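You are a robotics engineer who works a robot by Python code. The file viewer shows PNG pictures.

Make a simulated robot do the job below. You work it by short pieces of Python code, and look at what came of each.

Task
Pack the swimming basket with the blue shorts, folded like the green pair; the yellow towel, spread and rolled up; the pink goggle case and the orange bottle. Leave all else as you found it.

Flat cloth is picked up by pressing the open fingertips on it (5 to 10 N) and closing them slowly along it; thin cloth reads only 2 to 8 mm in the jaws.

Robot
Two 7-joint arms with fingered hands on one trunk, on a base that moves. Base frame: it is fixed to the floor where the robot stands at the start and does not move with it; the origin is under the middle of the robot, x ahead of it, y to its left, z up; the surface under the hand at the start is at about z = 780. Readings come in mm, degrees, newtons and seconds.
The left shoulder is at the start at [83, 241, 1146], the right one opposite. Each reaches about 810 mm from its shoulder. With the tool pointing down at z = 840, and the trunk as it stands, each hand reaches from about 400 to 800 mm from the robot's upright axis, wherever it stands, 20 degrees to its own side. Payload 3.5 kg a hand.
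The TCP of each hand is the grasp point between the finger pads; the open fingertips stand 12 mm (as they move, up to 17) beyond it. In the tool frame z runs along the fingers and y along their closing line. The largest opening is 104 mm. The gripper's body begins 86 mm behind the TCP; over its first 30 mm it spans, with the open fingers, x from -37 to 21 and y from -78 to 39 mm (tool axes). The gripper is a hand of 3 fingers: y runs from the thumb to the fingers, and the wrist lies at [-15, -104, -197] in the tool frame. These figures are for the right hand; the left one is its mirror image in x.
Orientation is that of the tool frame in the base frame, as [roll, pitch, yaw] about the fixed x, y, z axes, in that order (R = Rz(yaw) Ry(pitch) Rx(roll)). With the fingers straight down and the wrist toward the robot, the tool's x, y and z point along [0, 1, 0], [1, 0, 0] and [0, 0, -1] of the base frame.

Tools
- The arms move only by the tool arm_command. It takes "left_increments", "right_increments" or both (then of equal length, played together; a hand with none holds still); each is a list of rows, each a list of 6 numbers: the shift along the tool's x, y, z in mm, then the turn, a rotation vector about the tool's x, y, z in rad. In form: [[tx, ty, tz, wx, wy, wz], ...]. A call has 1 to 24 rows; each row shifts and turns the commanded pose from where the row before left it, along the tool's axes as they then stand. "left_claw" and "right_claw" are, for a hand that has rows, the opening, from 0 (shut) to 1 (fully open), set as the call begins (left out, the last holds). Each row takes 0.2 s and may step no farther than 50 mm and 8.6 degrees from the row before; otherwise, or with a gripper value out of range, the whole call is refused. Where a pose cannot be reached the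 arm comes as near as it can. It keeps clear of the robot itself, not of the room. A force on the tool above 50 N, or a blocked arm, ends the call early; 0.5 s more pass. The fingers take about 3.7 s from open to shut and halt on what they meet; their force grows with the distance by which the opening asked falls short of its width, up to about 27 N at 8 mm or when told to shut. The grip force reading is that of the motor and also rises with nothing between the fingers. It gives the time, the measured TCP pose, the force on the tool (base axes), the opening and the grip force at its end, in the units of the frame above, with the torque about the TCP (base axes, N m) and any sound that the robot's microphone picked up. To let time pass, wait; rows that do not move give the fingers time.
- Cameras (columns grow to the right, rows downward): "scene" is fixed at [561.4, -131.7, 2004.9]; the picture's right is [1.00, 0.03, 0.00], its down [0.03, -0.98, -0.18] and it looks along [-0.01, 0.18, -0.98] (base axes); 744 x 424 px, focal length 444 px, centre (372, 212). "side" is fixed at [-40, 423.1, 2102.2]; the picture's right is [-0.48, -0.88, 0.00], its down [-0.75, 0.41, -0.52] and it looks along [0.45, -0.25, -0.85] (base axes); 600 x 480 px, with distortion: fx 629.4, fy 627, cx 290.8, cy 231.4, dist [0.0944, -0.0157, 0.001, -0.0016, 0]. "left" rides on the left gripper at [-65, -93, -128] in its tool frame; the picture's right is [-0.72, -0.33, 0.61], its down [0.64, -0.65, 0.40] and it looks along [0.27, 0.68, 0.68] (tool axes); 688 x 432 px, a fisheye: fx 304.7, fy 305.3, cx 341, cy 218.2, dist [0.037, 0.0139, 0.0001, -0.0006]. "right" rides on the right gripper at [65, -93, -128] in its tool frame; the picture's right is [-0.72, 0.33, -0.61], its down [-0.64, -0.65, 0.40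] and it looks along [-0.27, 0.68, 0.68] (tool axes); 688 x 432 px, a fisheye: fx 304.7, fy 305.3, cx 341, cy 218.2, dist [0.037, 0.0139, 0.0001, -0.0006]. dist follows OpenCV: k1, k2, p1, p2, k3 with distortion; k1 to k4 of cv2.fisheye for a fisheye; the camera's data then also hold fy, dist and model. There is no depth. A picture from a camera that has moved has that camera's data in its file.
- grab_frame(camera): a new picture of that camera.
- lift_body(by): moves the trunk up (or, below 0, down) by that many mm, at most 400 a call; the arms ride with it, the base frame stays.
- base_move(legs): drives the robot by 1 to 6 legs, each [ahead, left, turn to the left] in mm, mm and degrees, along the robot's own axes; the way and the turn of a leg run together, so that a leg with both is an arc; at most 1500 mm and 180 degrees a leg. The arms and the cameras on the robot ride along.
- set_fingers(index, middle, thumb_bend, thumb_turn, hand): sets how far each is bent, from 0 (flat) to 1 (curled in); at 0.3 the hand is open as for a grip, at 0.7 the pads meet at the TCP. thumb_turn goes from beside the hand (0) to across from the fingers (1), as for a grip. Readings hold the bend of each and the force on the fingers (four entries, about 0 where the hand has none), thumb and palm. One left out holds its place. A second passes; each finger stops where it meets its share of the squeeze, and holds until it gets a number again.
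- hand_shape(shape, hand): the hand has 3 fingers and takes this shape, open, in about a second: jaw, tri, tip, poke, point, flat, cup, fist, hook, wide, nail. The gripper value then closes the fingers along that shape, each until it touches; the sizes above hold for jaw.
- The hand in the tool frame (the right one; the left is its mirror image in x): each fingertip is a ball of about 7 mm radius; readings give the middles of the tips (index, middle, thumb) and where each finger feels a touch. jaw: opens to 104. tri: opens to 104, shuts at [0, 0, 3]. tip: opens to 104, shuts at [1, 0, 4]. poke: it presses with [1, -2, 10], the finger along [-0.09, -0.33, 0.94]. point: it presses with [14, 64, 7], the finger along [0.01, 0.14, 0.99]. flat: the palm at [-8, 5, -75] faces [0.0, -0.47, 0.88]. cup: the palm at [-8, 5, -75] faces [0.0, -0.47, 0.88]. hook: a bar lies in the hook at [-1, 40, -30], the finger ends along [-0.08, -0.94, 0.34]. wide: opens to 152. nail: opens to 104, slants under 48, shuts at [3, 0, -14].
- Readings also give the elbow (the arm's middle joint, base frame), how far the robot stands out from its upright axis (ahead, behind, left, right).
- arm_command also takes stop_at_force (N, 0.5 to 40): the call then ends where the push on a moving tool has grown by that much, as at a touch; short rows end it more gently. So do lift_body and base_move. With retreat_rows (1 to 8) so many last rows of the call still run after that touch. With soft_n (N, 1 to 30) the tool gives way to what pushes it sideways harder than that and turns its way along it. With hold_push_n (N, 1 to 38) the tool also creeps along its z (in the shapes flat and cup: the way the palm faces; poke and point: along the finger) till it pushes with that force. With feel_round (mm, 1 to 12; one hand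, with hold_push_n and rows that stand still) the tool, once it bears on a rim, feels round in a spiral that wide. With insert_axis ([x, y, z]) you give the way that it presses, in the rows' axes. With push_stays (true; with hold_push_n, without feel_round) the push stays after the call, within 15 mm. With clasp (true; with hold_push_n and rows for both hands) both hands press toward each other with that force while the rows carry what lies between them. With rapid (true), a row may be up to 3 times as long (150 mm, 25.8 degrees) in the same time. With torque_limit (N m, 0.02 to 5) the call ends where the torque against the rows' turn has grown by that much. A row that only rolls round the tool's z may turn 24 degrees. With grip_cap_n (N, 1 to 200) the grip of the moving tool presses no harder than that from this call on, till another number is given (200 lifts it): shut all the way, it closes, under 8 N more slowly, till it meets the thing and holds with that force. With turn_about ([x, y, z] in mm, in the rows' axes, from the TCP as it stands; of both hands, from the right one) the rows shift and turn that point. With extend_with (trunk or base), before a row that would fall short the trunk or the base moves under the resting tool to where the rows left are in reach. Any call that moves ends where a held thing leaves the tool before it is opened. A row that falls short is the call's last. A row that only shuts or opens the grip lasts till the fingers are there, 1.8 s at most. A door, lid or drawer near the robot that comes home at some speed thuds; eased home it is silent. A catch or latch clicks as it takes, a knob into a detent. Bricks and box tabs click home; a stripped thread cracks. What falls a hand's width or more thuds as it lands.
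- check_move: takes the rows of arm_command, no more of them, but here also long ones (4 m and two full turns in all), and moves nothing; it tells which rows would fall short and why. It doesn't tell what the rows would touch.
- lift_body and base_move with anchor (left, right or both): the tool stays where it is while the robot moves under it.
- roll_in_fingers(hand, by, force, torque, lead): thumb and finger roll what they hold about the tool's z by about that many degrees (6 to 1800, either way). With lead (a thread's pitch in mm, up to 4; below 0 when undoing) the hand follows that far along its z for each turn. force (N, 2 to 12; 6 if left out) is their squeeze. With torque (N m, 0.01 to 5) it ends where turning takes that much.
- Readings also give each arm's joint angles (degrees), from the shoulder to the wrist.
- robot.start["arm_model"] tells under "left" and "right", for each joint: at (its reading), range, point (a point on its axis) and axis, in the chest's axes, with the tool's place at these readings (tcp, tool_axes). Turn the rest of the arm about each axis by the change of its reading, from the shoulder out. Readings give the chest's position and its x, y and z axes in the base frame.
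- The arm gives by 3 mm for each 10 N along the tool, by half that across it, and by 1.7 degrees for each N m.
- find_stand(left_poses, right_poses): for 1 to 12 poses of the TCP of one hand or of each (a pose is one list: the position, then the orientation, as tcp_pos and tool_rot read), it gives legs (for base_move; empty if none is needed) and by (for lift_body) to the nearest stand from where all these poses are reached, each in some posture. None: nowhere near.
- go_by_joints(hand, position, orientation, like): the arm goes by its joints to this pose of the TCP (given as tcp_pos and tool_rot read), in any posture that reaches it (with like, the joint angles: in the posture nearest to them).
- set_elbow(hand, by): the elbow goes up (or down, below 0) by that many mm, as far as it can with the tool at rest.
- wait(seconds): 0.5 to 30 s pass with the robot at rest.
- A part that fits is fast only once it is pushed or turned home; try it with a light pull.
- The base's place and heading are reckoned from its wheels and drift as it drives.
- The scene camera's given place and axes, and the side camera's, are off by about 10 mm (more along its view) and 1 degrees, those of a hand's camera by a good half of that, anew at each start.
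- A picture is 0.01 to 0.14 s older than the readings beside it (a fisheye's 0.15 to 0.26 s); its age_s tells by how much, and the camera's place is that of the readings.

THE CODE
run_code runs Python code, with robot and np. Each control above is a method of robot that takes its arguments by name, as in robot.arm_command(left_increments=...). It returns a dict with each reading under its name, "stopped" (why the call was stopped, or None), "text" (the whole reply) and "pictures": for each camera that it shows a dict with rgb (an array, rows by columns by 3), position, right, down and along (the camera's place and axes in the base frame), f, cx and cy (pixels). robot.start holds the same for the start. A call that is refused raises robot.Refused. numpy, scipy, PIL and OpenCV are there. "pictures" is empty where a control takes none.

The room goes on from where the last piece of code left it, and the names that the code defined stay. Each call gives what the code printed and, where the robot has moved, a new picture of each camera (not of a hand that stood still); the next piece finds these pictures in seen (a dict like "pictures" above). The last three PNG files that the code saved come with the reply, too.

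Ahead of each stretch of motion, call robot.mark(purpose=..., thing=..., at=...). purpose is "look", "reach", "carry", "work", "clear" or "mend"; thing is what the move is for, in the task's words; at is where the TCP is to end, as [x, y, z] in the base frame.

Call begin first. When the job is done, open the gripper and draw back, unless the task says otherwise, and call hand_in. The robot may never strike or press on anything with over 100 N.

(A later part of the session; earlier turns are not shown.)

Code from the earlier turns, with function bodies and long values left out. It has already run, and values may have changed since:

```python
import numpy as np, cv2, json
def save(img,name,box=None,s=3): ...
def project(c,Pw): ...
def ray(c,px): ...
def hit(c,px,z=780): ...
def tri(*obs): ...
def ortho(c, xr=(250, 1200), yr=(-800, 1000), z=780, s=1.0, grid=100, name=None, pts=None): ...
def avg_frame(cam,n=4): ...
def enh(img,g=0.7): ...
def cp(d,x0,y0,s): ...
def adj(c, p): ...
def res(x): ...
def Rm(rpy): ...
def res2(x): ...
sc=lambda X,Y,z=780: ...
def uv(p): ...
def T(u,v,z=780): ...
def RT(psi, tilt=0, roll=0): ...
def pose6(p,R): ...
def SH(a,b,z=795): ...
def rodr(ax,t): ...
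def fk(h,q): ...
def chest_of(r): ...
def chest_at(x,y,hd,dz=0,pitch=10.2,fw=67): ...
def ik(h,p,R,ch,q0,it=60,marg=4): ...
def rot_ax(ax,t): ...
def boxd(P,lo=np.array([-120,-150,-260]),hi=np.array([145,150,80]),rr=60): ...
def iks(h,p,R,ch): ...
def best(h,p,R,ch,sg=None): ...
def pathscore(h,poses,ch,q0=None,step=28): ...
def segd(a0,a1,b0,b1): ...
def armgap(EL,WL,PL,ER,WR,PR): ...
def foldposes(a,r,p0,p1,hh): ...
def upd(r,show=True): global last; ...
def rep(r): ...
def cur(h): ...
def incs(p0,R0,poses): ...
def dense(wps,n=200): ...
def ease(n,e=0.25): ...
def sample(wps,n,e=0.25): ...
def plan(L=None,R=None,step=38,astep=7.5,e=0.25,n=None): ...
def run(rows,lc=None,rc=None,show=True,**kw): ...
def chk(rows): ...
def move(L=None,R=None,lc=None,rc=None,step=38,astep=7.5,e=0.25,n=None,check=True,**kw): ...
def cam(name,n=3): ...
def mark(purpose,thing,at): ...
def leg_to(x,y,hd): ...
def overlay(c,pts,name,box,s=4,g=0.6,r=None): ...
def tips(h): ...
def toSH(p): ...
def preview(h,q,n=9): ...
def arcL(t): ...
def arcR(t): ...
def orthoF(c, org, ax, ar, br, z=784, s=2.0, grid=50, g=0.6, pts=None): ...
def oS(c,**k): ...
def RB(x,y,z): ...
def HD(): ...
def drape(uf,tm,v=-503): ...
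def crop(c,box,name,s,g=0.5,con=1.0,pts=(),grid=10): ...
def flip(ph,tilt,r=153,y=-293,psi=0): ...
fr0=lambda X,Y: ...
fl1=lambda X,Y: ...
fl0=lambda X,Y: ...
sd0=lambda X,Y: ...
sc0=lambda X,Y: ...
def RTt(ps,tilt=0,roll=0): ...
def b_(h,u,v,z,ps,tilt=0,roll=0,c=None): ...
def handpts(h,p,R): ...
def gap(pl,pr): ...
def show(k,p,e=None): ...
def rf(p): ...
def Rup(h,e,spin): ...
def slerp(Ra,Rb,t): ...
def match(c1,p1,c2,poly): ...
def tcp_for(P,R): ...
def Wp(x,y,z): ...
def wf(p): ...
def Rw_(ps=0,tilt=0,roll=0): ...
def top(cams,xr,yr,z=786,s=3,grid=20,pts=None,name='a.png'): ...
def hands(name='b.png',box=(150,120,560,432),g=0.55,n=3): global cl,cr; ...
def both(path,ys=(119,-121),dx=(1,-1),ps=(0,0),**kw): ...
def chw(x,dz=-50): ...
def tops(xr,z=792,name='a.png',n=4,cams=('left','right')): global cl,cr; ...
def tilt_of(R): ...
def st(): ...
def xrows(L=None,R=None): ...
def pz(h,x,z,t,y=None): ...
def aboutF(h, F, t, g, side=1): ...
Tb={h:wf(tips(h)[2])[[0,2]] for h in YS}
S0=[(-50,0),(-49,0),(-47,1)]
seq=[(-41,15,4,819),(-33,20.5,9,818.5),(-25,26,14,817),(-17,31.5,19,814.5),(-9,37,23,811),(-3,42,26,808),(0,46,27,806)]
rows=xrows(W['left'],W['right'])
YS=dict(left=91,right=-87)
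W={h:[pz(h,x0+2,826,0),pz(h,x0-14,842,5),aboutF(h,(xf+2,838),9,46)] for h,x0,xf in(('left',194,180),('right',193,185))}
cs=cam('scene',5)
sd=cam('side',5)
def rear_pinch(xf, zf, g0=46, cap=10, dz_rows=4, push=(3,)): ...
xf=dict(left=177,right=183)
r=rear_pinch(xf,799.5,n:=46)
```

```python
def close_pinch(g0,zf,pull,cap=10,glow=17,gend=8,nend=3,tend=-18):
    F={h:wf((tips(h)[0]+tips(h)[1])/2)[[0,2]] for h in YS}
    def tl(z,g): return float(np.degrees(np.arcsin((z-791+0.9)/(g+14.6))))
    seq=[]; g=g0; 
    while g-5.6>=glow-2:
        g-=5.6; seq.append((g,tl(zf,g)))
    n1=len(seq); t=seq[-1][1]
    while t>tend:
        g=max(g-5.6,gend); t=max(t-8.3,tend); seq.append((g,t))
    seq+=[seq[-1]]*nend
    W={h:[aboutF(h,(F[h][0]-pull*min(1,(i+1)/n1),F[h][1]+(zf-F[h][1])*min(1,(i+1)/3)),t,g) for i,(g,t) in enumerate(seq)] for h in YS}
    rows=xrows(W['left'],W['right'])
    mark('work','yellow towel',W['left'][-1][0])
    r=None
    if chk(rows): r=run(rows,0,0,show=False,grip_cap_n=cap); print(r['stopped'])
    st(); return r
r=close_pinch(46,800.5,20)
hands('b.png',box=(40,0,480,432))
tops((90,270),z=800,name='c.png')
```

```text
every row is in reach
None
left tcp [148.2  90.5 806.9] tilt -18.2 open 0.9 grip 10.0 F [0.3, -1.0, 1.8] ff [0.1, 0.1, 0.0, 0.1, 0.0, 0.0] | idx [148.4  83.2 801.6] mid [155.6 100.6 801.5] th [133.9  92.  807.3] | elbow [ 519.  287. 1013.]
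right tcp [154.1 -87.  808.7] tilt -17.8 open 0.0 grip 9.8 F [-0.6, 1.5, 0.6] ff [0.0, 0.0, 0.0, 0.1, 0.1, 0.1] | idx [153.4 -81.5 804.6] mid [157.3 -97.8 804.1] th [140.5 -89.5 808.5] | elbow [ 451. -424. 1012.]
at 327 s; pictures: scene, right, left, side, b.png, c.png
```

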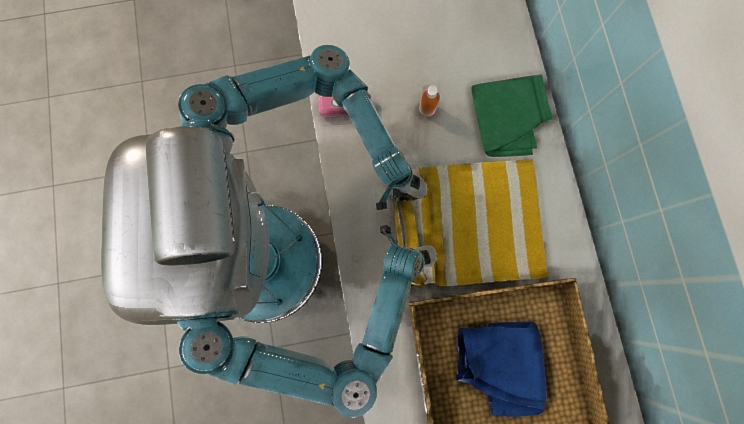

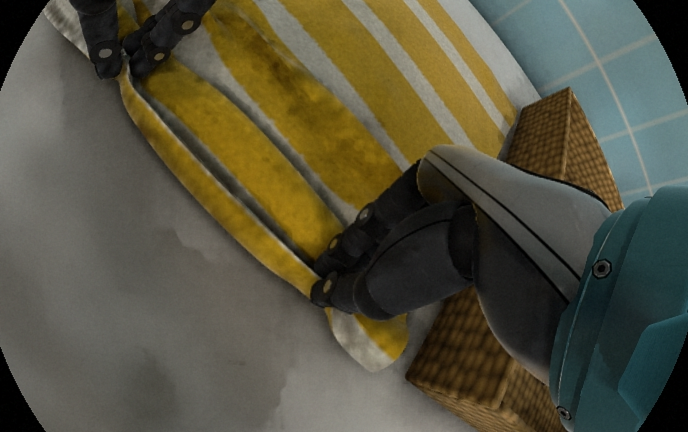

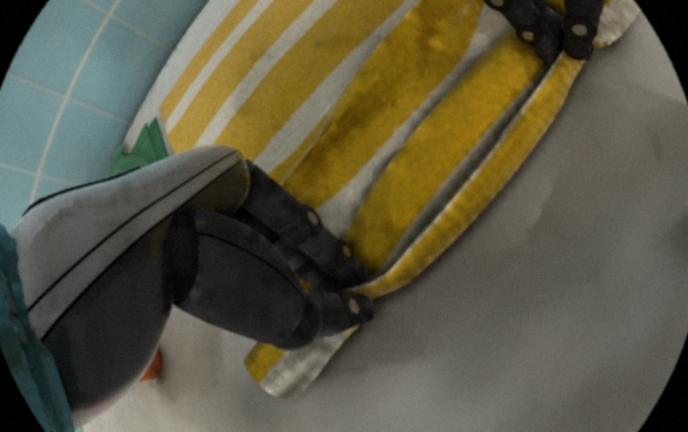

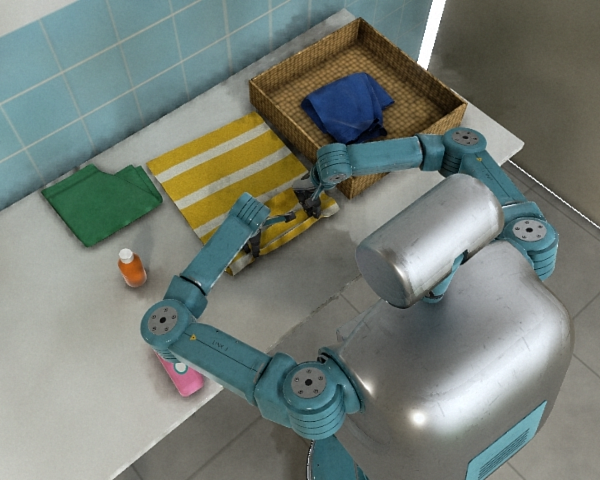

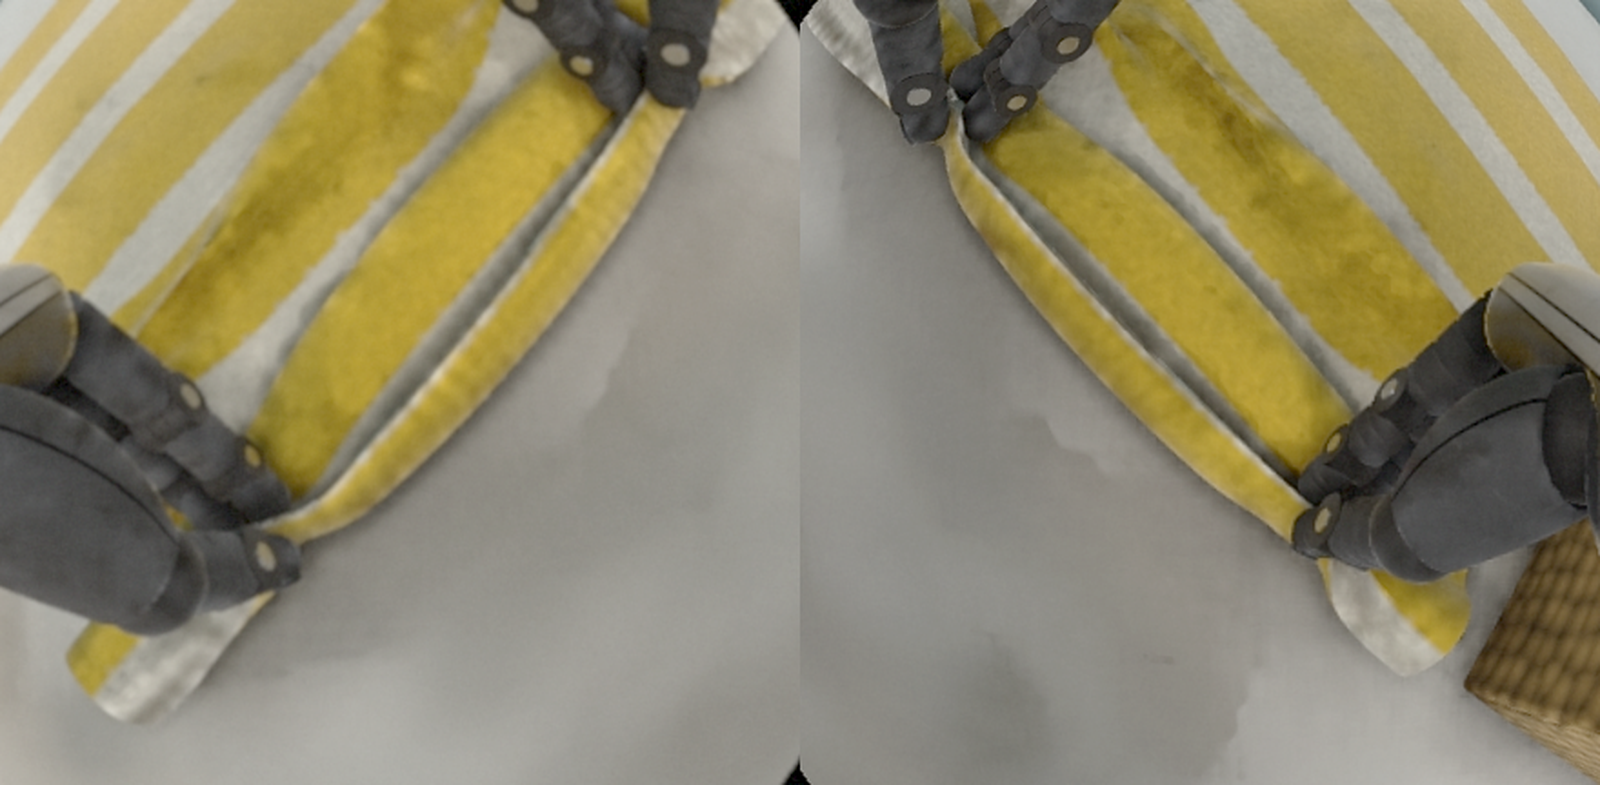

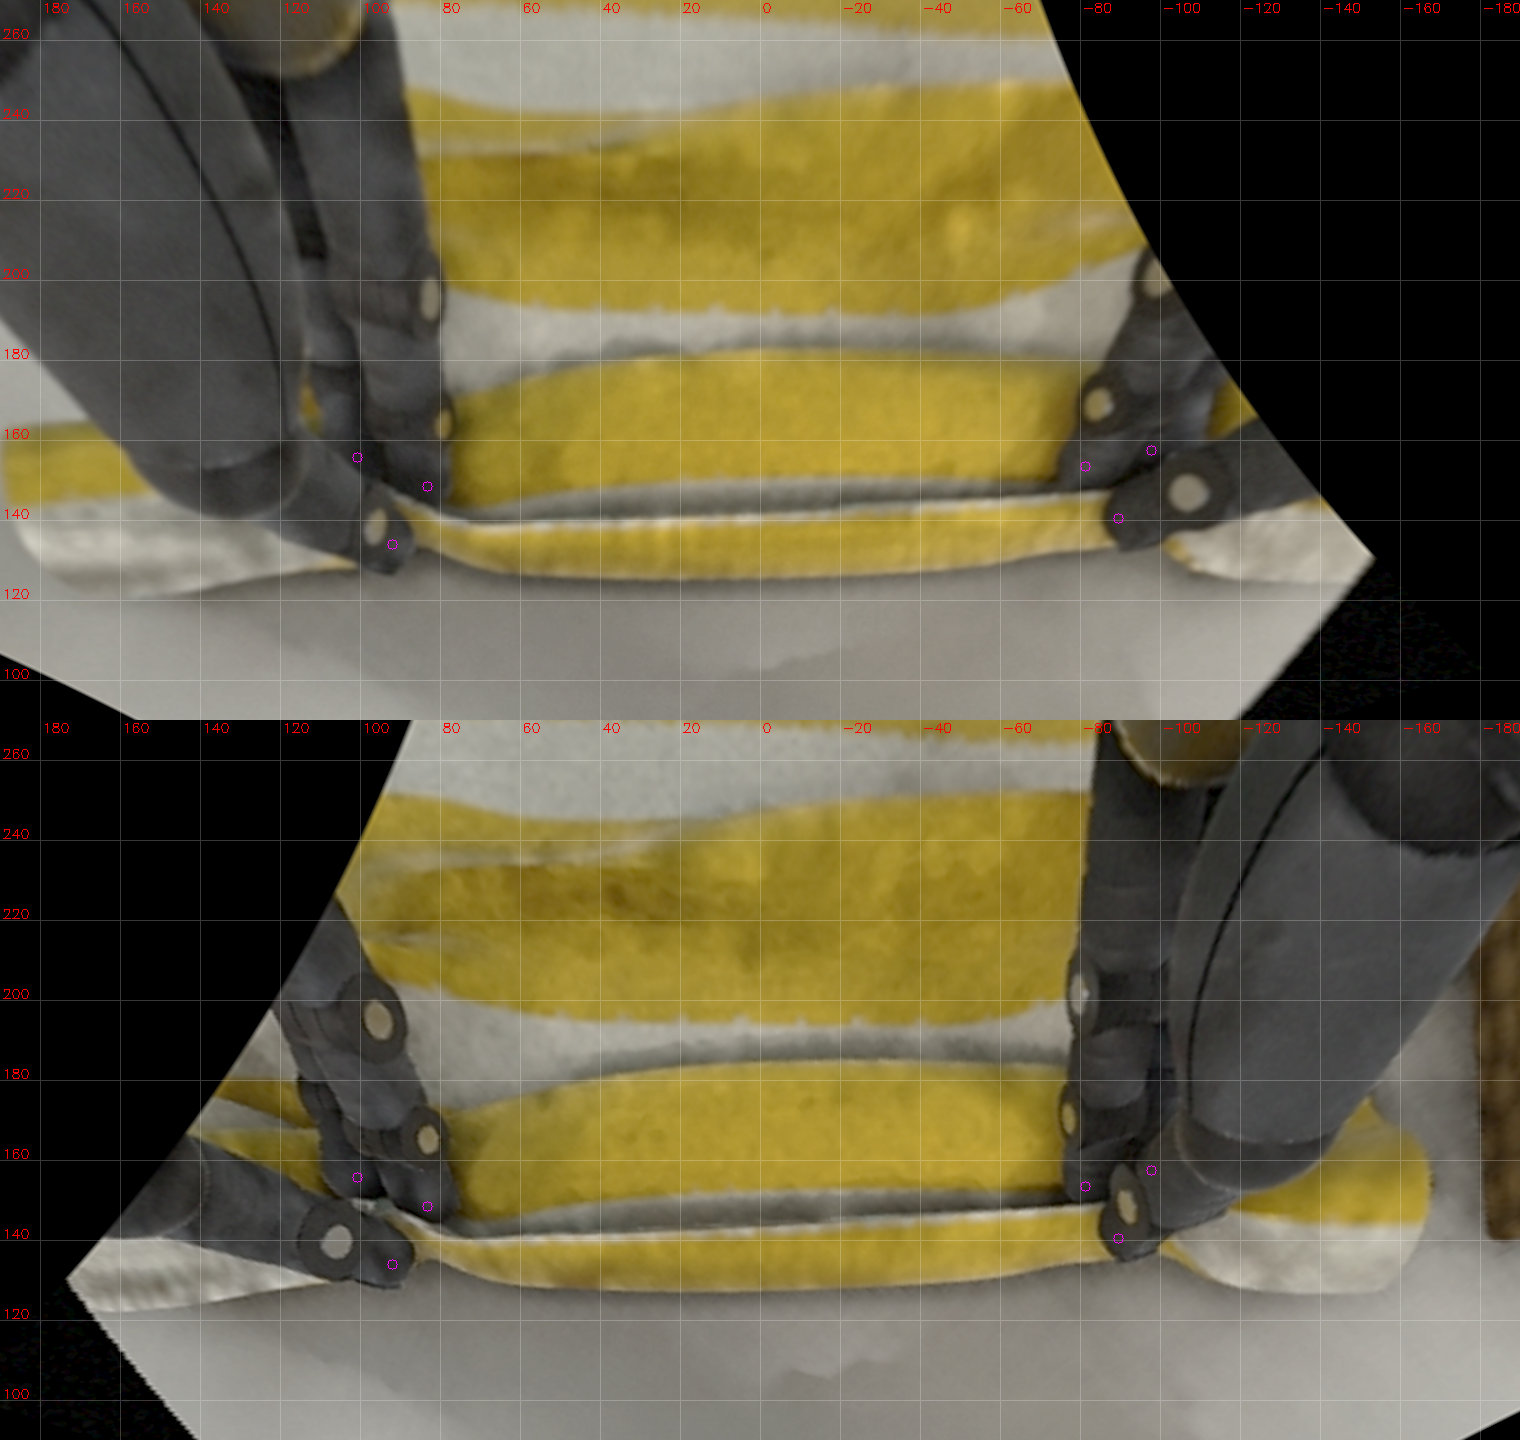

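```python
mark('work','yellow towel',Wp(170,92,838))
r=move([pz('left',143,826,-22,91.5),pz('left',150,840,-28,92.5),pz('left',170,840,-34,92.5)],[pz('right',145,827,-22,-88),pz('right',149,841,-28,-89),pz('right',167,841,-34,-89)],n=8,show=False)
print(r['stopped']);st()
sd=cam('side',5); crop(sd,(190,160,360,290),'a.png',7,g=0.7)
tops((100,260),z=815,name='c.png')
hands('b.png',box=(40,0,480,432))
```

```text
every row is in reach
None
left tcp [169.7  92.7 839.5] tilt -33.9 open 0.3 grip 9.7 F [0.5, -3.0, 0.2] ff [0.0, 0.0, 0.0, 0.0, 0.0, 0.0] | idx [168.4  85.7 834.1] mid [173.9 103.5 834.4] th [156.1  94.2 843.8] | elbow [ 537.  238. 1037.]
right tcp [166.  -88.3 840.5] tilt -34.2 open 0.0 grip 10.0 F [0.4, 2.3, 0.1] ff [0.1, 0.1, 0.0, 0.0, 0.0, 0.0] | idx [164.2 -82.9 836.6] mid [167.8 -99.3 835.5] th [152.9 -90.7 844.2] | elbow [ 476. -382. 1035.]
at 329 s; pictures: scene, right, left, side, a.png, c.png, b.png
```

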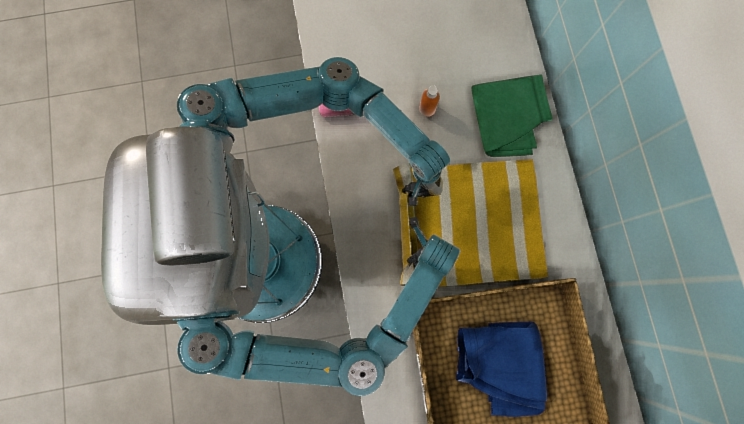

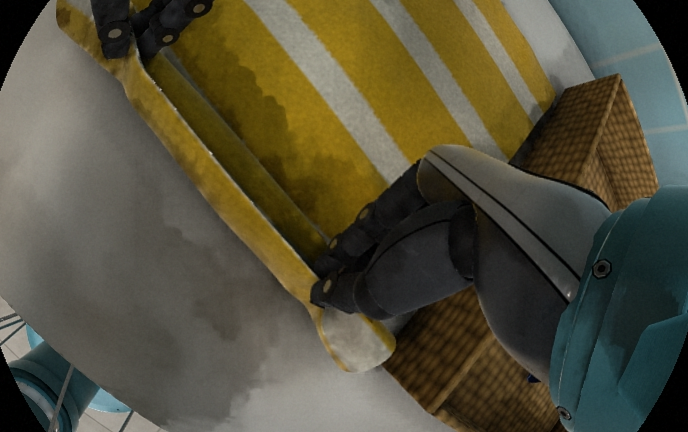

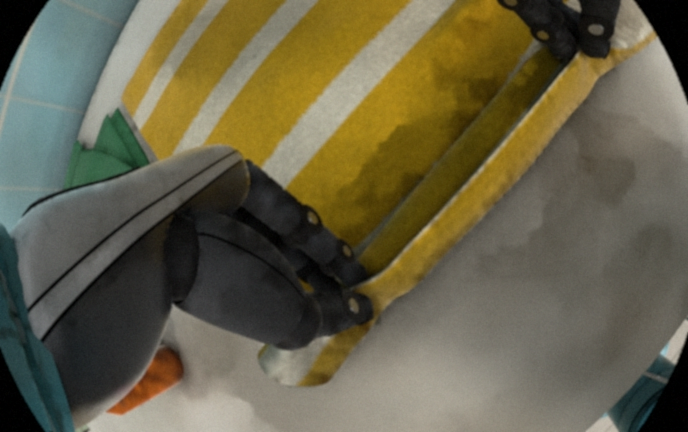

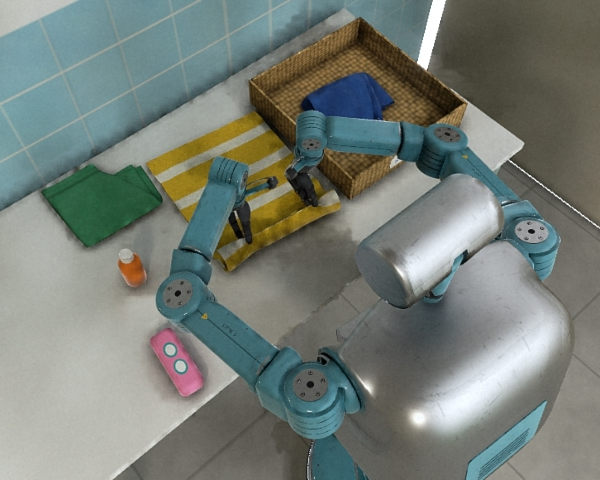

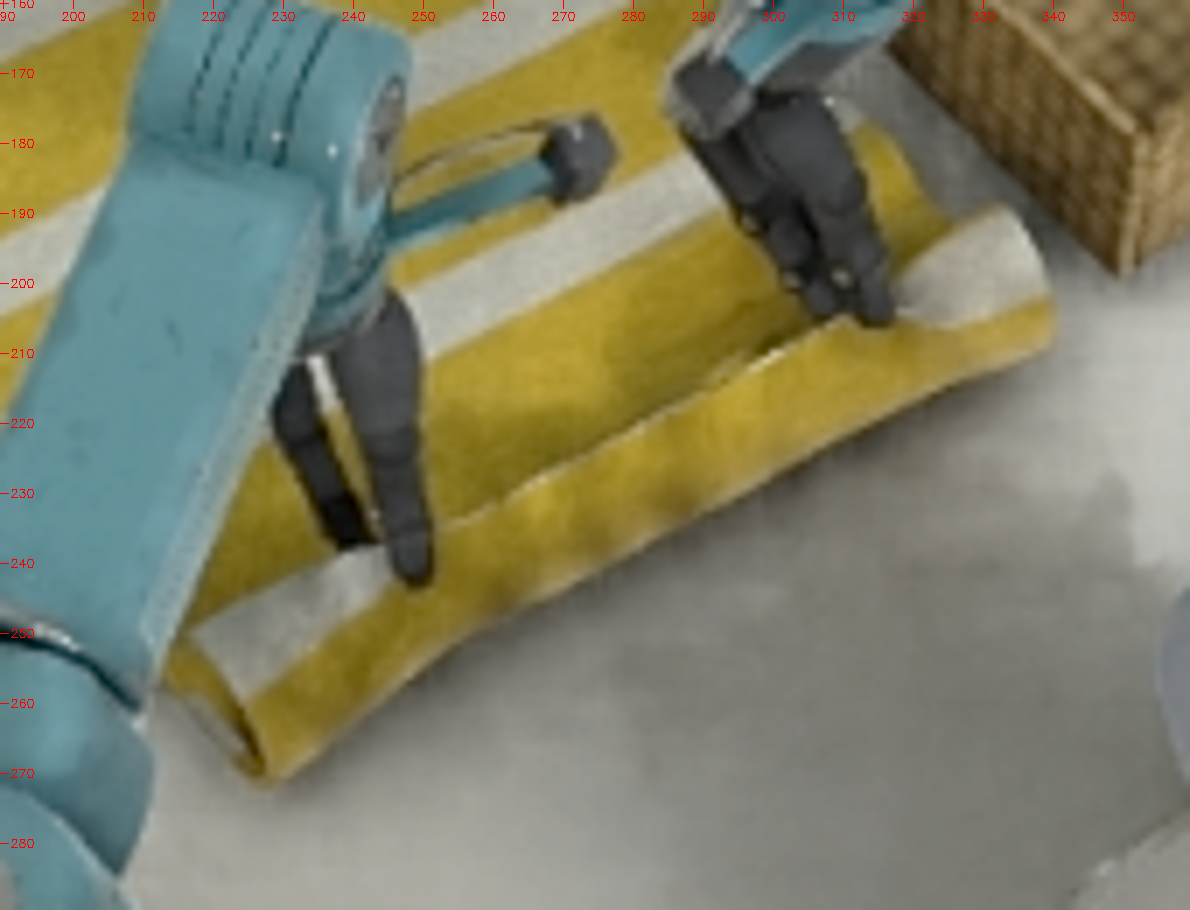

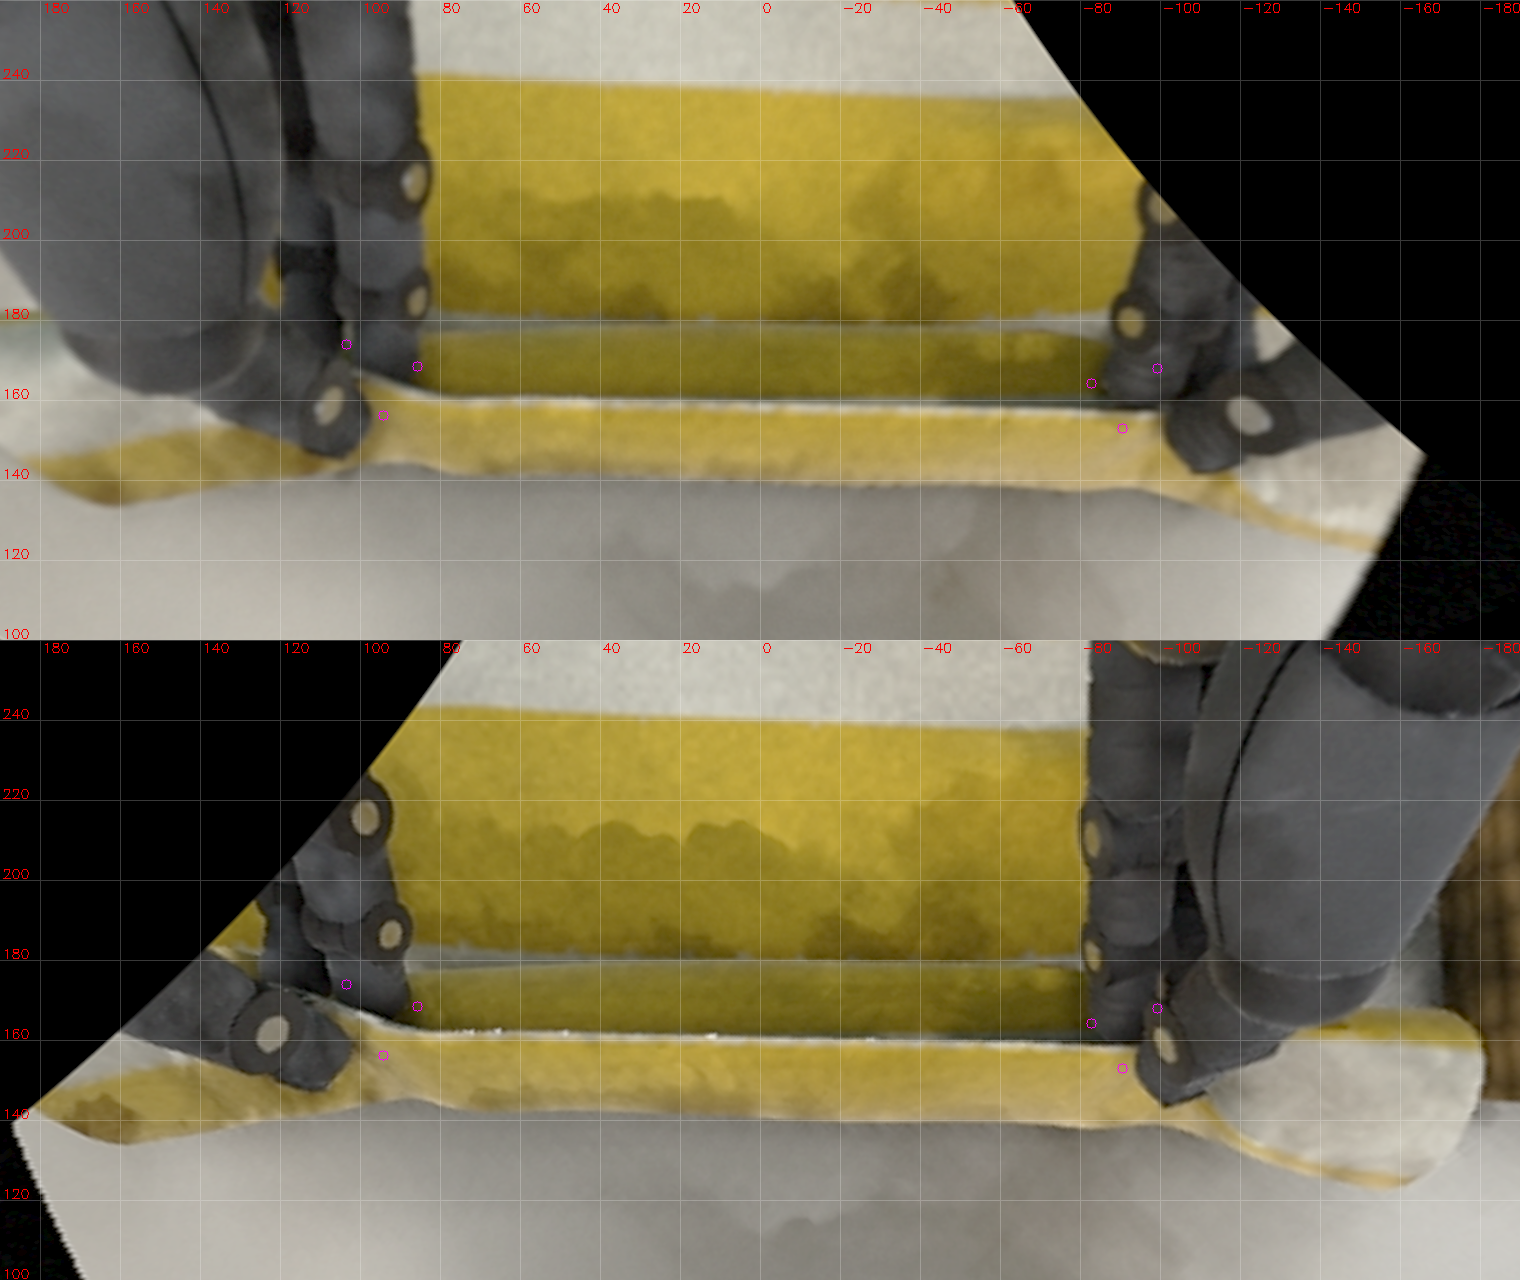

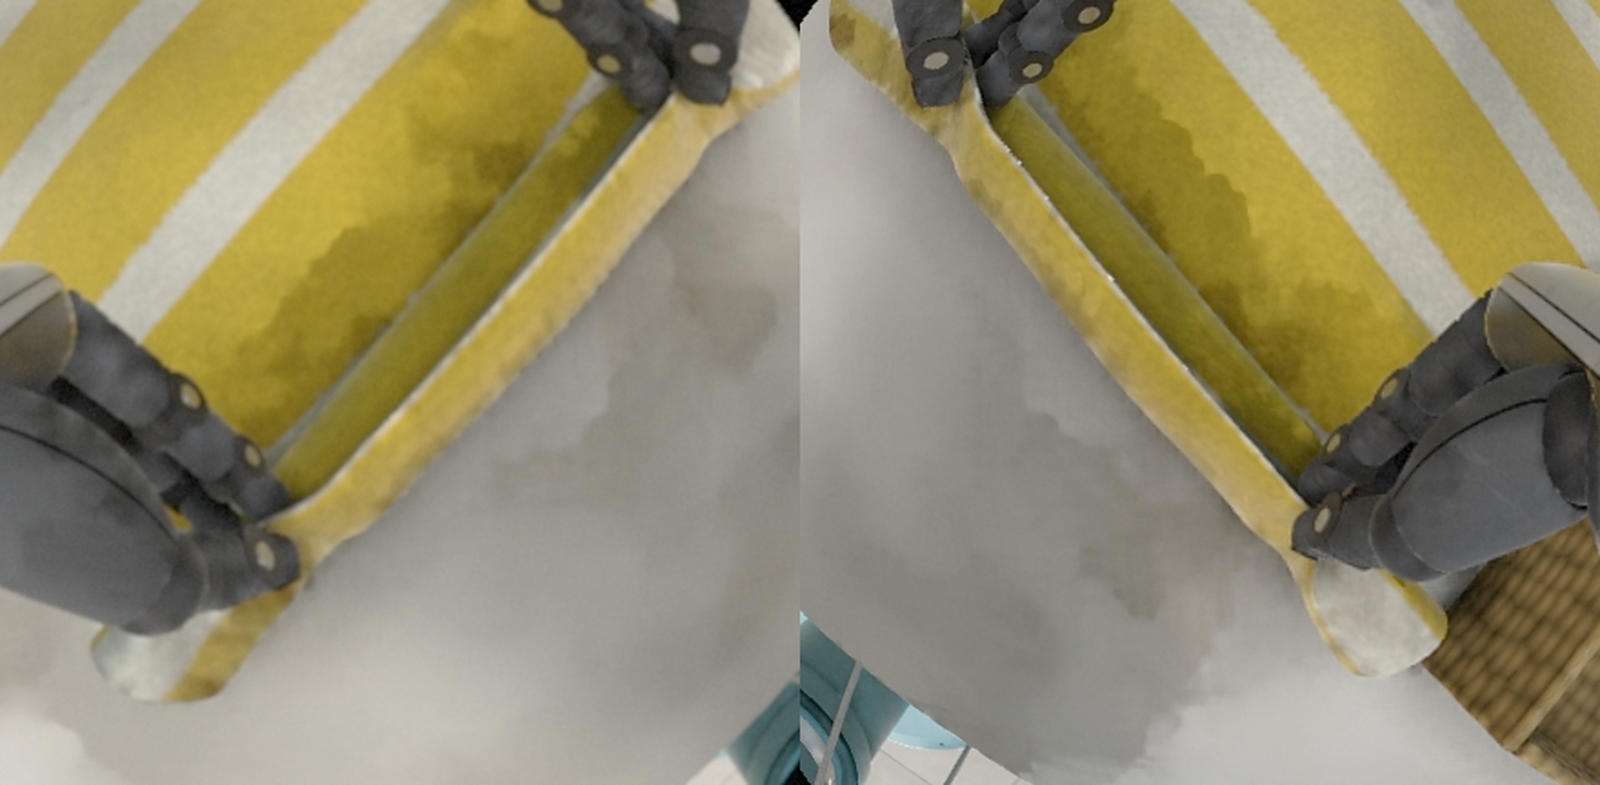

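```python
mark('work','yellow towel',Wp(220,92,816))
r=move([pz('left',198,835,-36,92.7),pz('left',221,816,-38,92.7)],[pz('right',195,836,-36,-88.3),pz('right',217,817,-38,-88.3)],n=7,show=False)
print(r['stopped']);st()
sd=cam('side',5); crop(sd,(180,150,350,280),'a.png',7,g=0.7)
tops((130,290),z=805,name='c.png')
hands('b.png',box=(40,0,480,432))
```

```text
every row is in reach
None
left tcp [220.9  92.3 816. ] tilt -37.9 open 0.3 grip 9.9 F [-0.2, -2.1, -0.1] ff [0.1, 0.0, 0.0, 0.0, 0.0, 0.0] | idx [219.3  85.4 810.5] mid [224.7 103.3 810.9] th [207.6  93.8 821.2] | elbow [ 540.  166. 1043.]
right tcp [218.1 -88.7 816.5] tilt -37.8 open 0.0 grip 9.8 F [1.1, 1.5, 0.0] ff [0.1, 0.0, 0.0, 0.1, 0.0, 0.1] | idx [216.  -83.4 812.6] mid [219.6 -99.8 811.6] th [205.3 -91.1 821.1] | elbow [ 492. -317. 1041.]
at 331 s; pictures: scene, right, left, side, a.png, c.png, b.png
```

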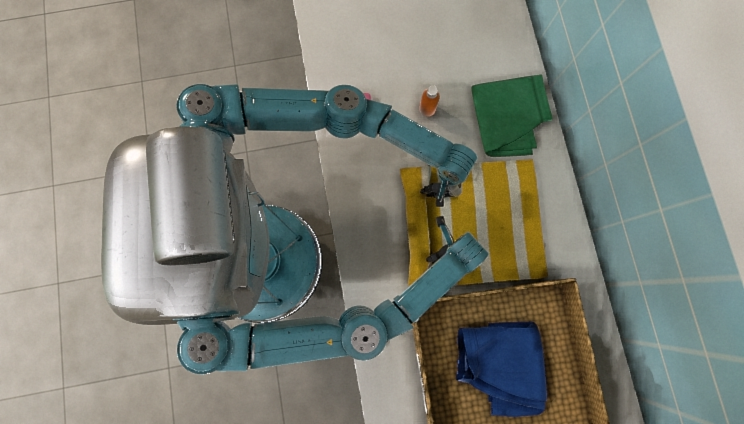

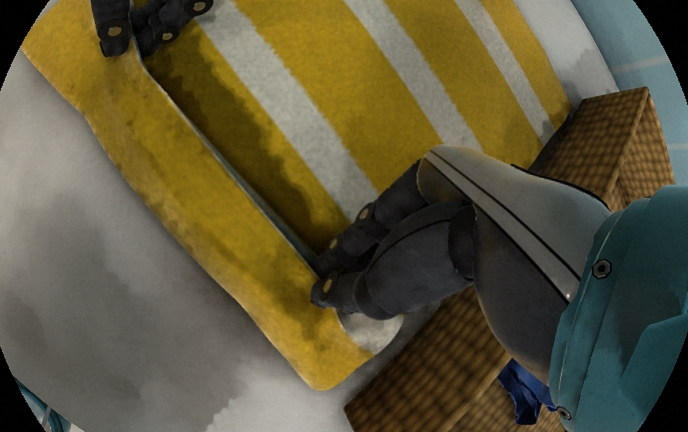

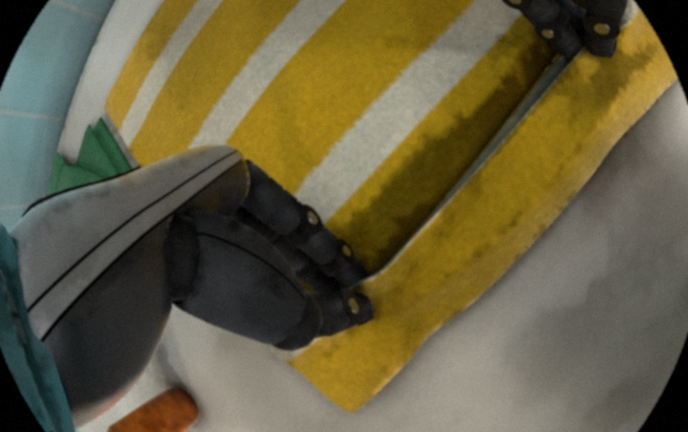

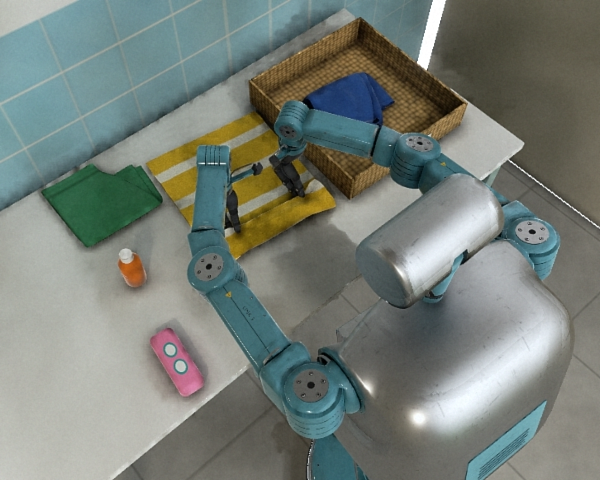

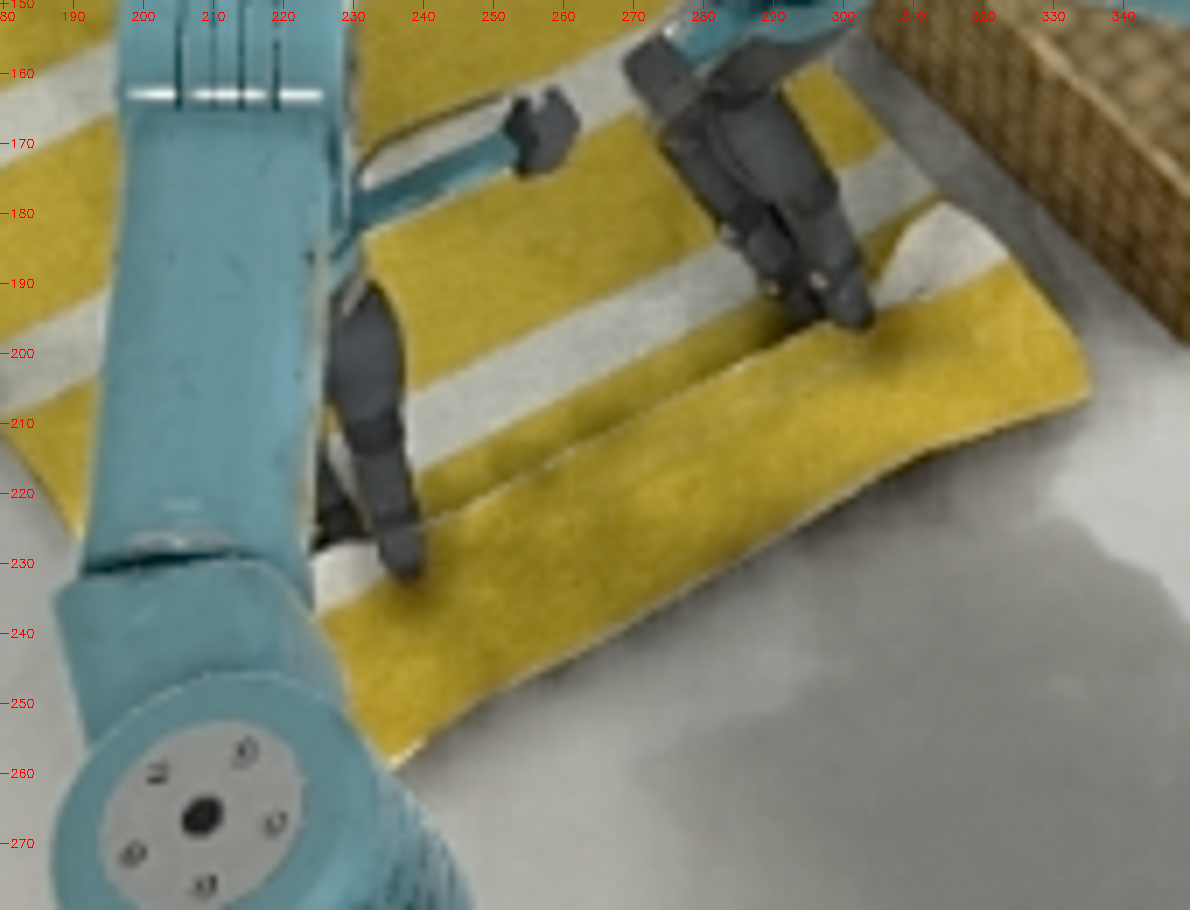

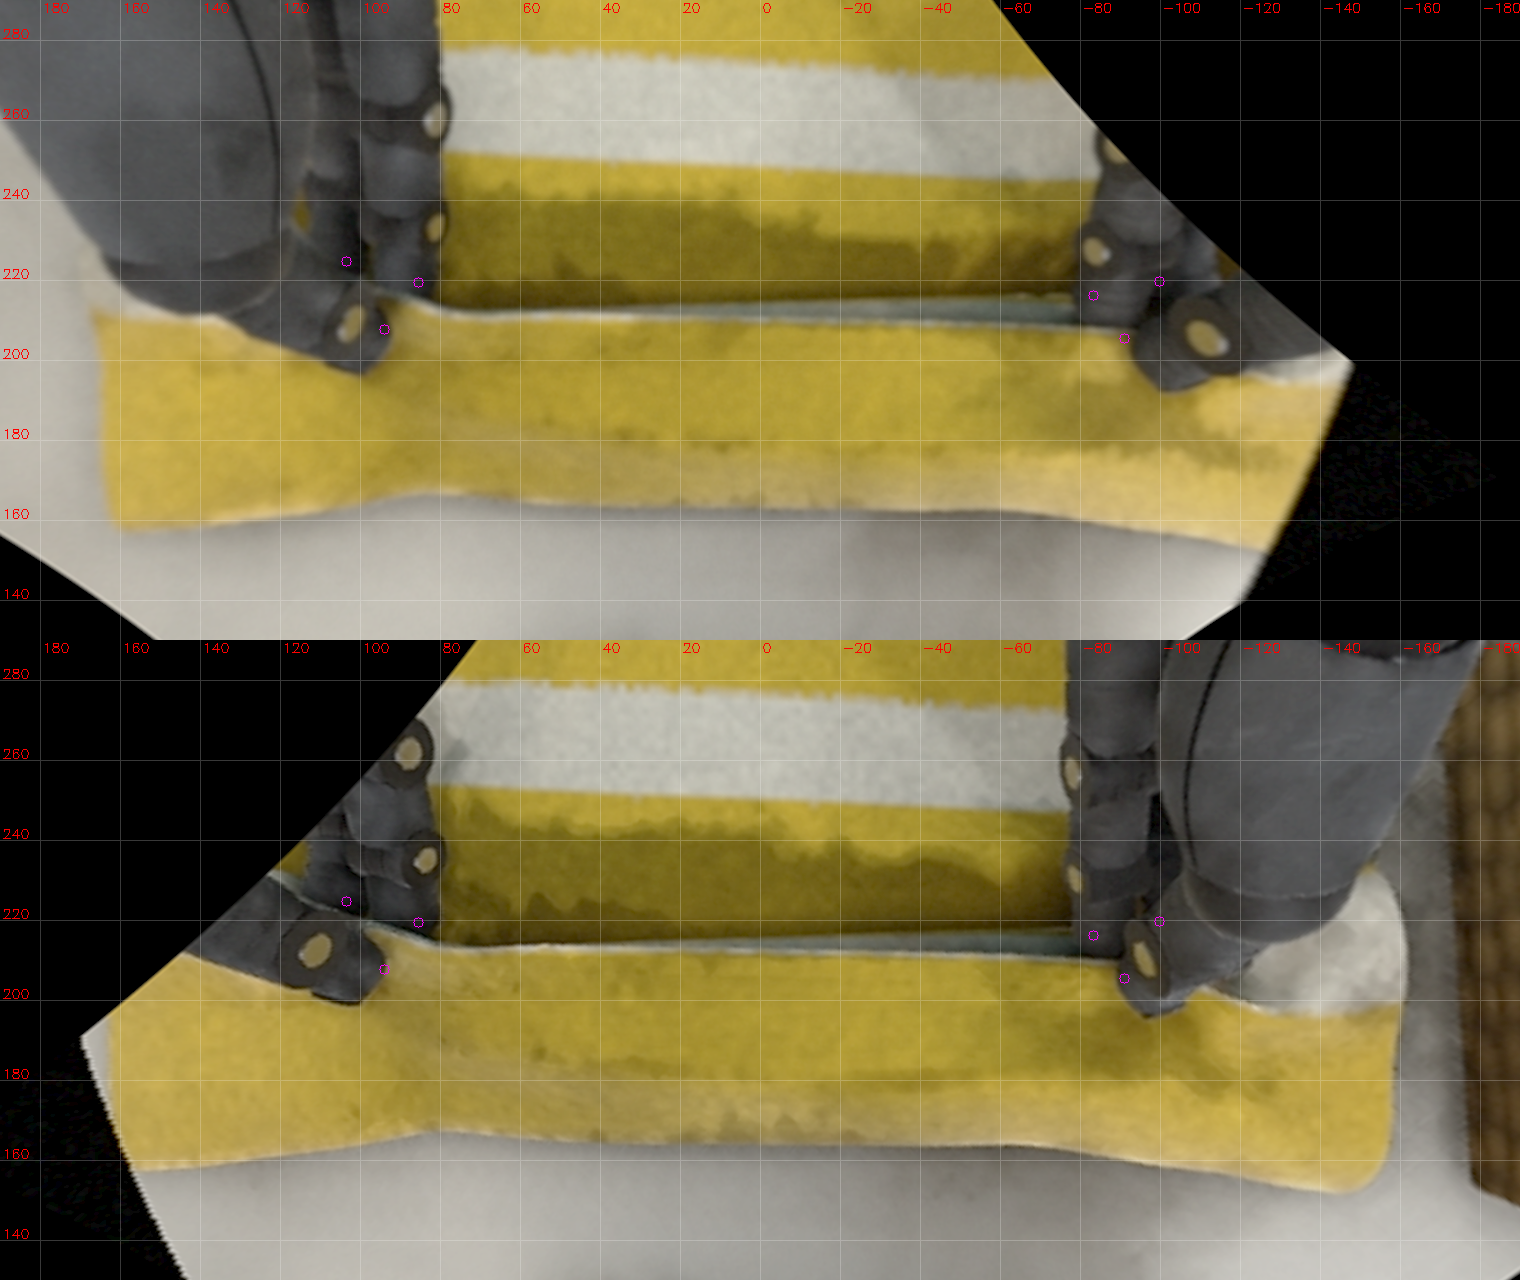

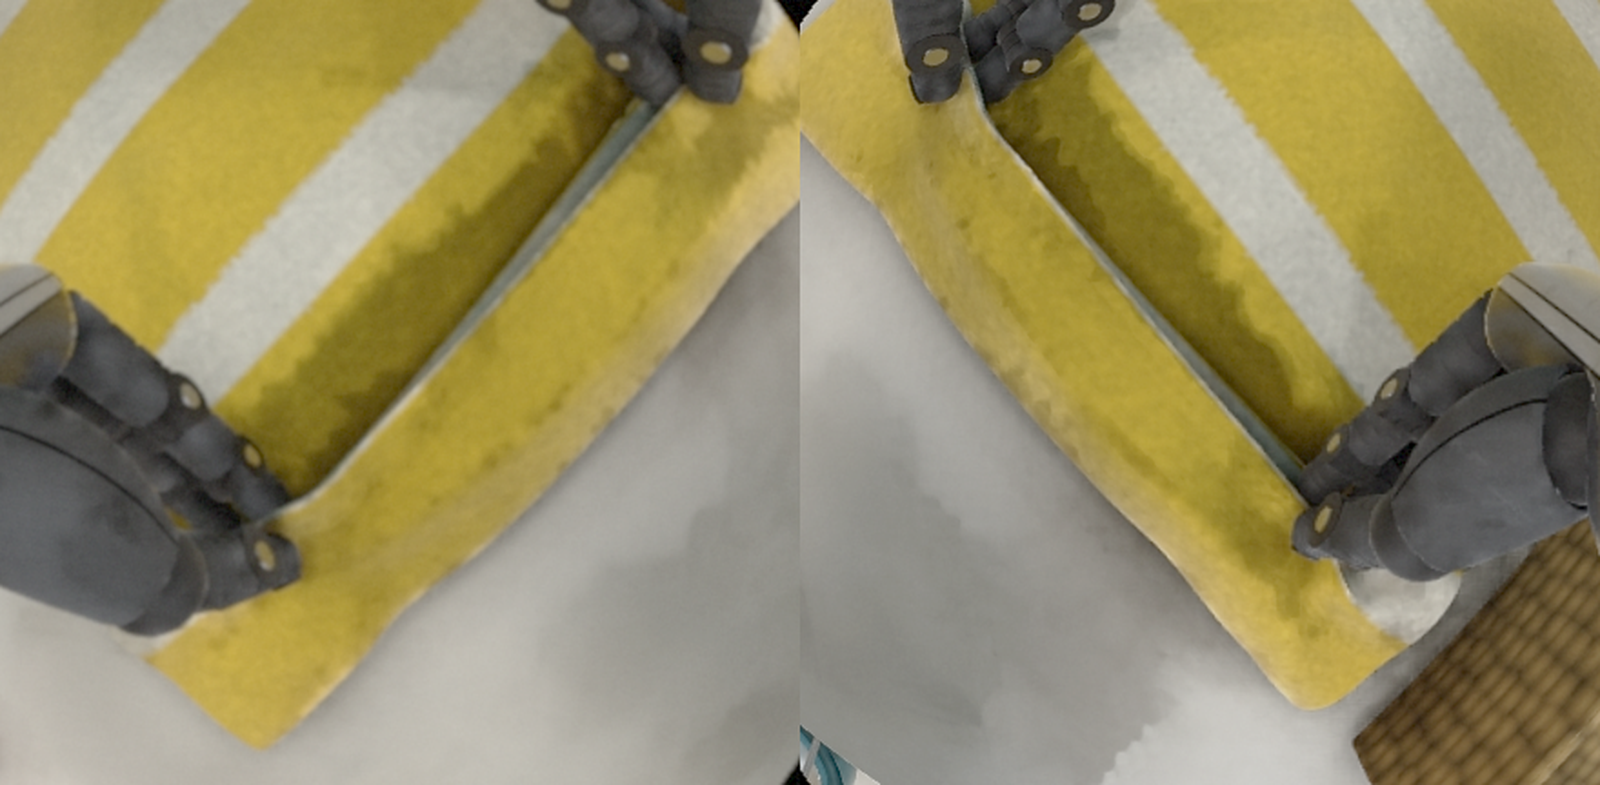

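```python
mark('clear','yellow towel',Wp(215,92,850))
Z2=[[0]*6]
r=upd(robot.arm_command(left_increments=Z2,right_increments=Z2,left_claw=34/104,right_claw=34/104),False); st()
W={h:[pz(h,x+10,824,-24),pz(h,x+10,842,-8),pz(h,x-12,852,4)] for h,x in(('left',221),('right',218))}
r=move(W['left'],W['right'],lc=56/104,rc=56/104,n=8,show=False); st()
cs=cam('scene',5); sd=cam('side',5)
top([cs],(120,320),(-200,200),z=800,s=3.5,grid=20,name='a.png',pts=tips('left')+tips('right'))
tops((120,290),z=800,name='c.png')
hands('b.png',box=(40,0,480,432))
```

```text
left tcp [220.9  93.1 816. ] tilt -37.9 open 35.4 grip 0.0 F [-0.7, -0.1, 0.0] ff [0.1, 0.1, 0.0, 0.0, 0.0, 0.0] | idx [236.7  84.4 797.4] mid [239.2 101.8 799.2] th [199.4  96.1 829. ] | elbow [ 540.  166. 1043.]
right tcp [218.1 -89.2 816.5] tilt -37.7 open 33.7 grip 0.1 F [1.5, -0.3, -0.8] ff [0.0, 0.0, 0.0, 0.0, 0.1, 0.1] | idx [233.8 -81.5 798.8] mid [236.6 -97.6 798.8] th [196.7 -91.7 829.6] | elbow [ 492. -317. 1041.]
every row is in reach
left tcp [209.2  91.5 852.4] tilt 3.8 open 54.2 grip 0.0 F [-0.6, 0.0, 0.1] ff [0.0, 0.1, 0.1, 0.0, 0.0, 0.0] | idx [242.9  80.8 851.8] mid [245.1  96.7 850.2] th [173.6  97.3 846.3] | elbow [ 515.  307. 1027.]
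right tcp [205.8 -87.  852.4] tilt 4.1 open 54.1 grip 0.3 F [-0.3, 0.4, -0.1] ff [0.0, 0.0, 0.1, 0.0, 0.0, 0.0] | idx [239.5 -76.1 851.2] mid [242.1 -92.5 851.4] th [170.4 -91.8 846.2] | elbow [ 444. -444. 1027.]
at 335 s; pictures: scene, right, left, side, a.png, c.png, b.png
```

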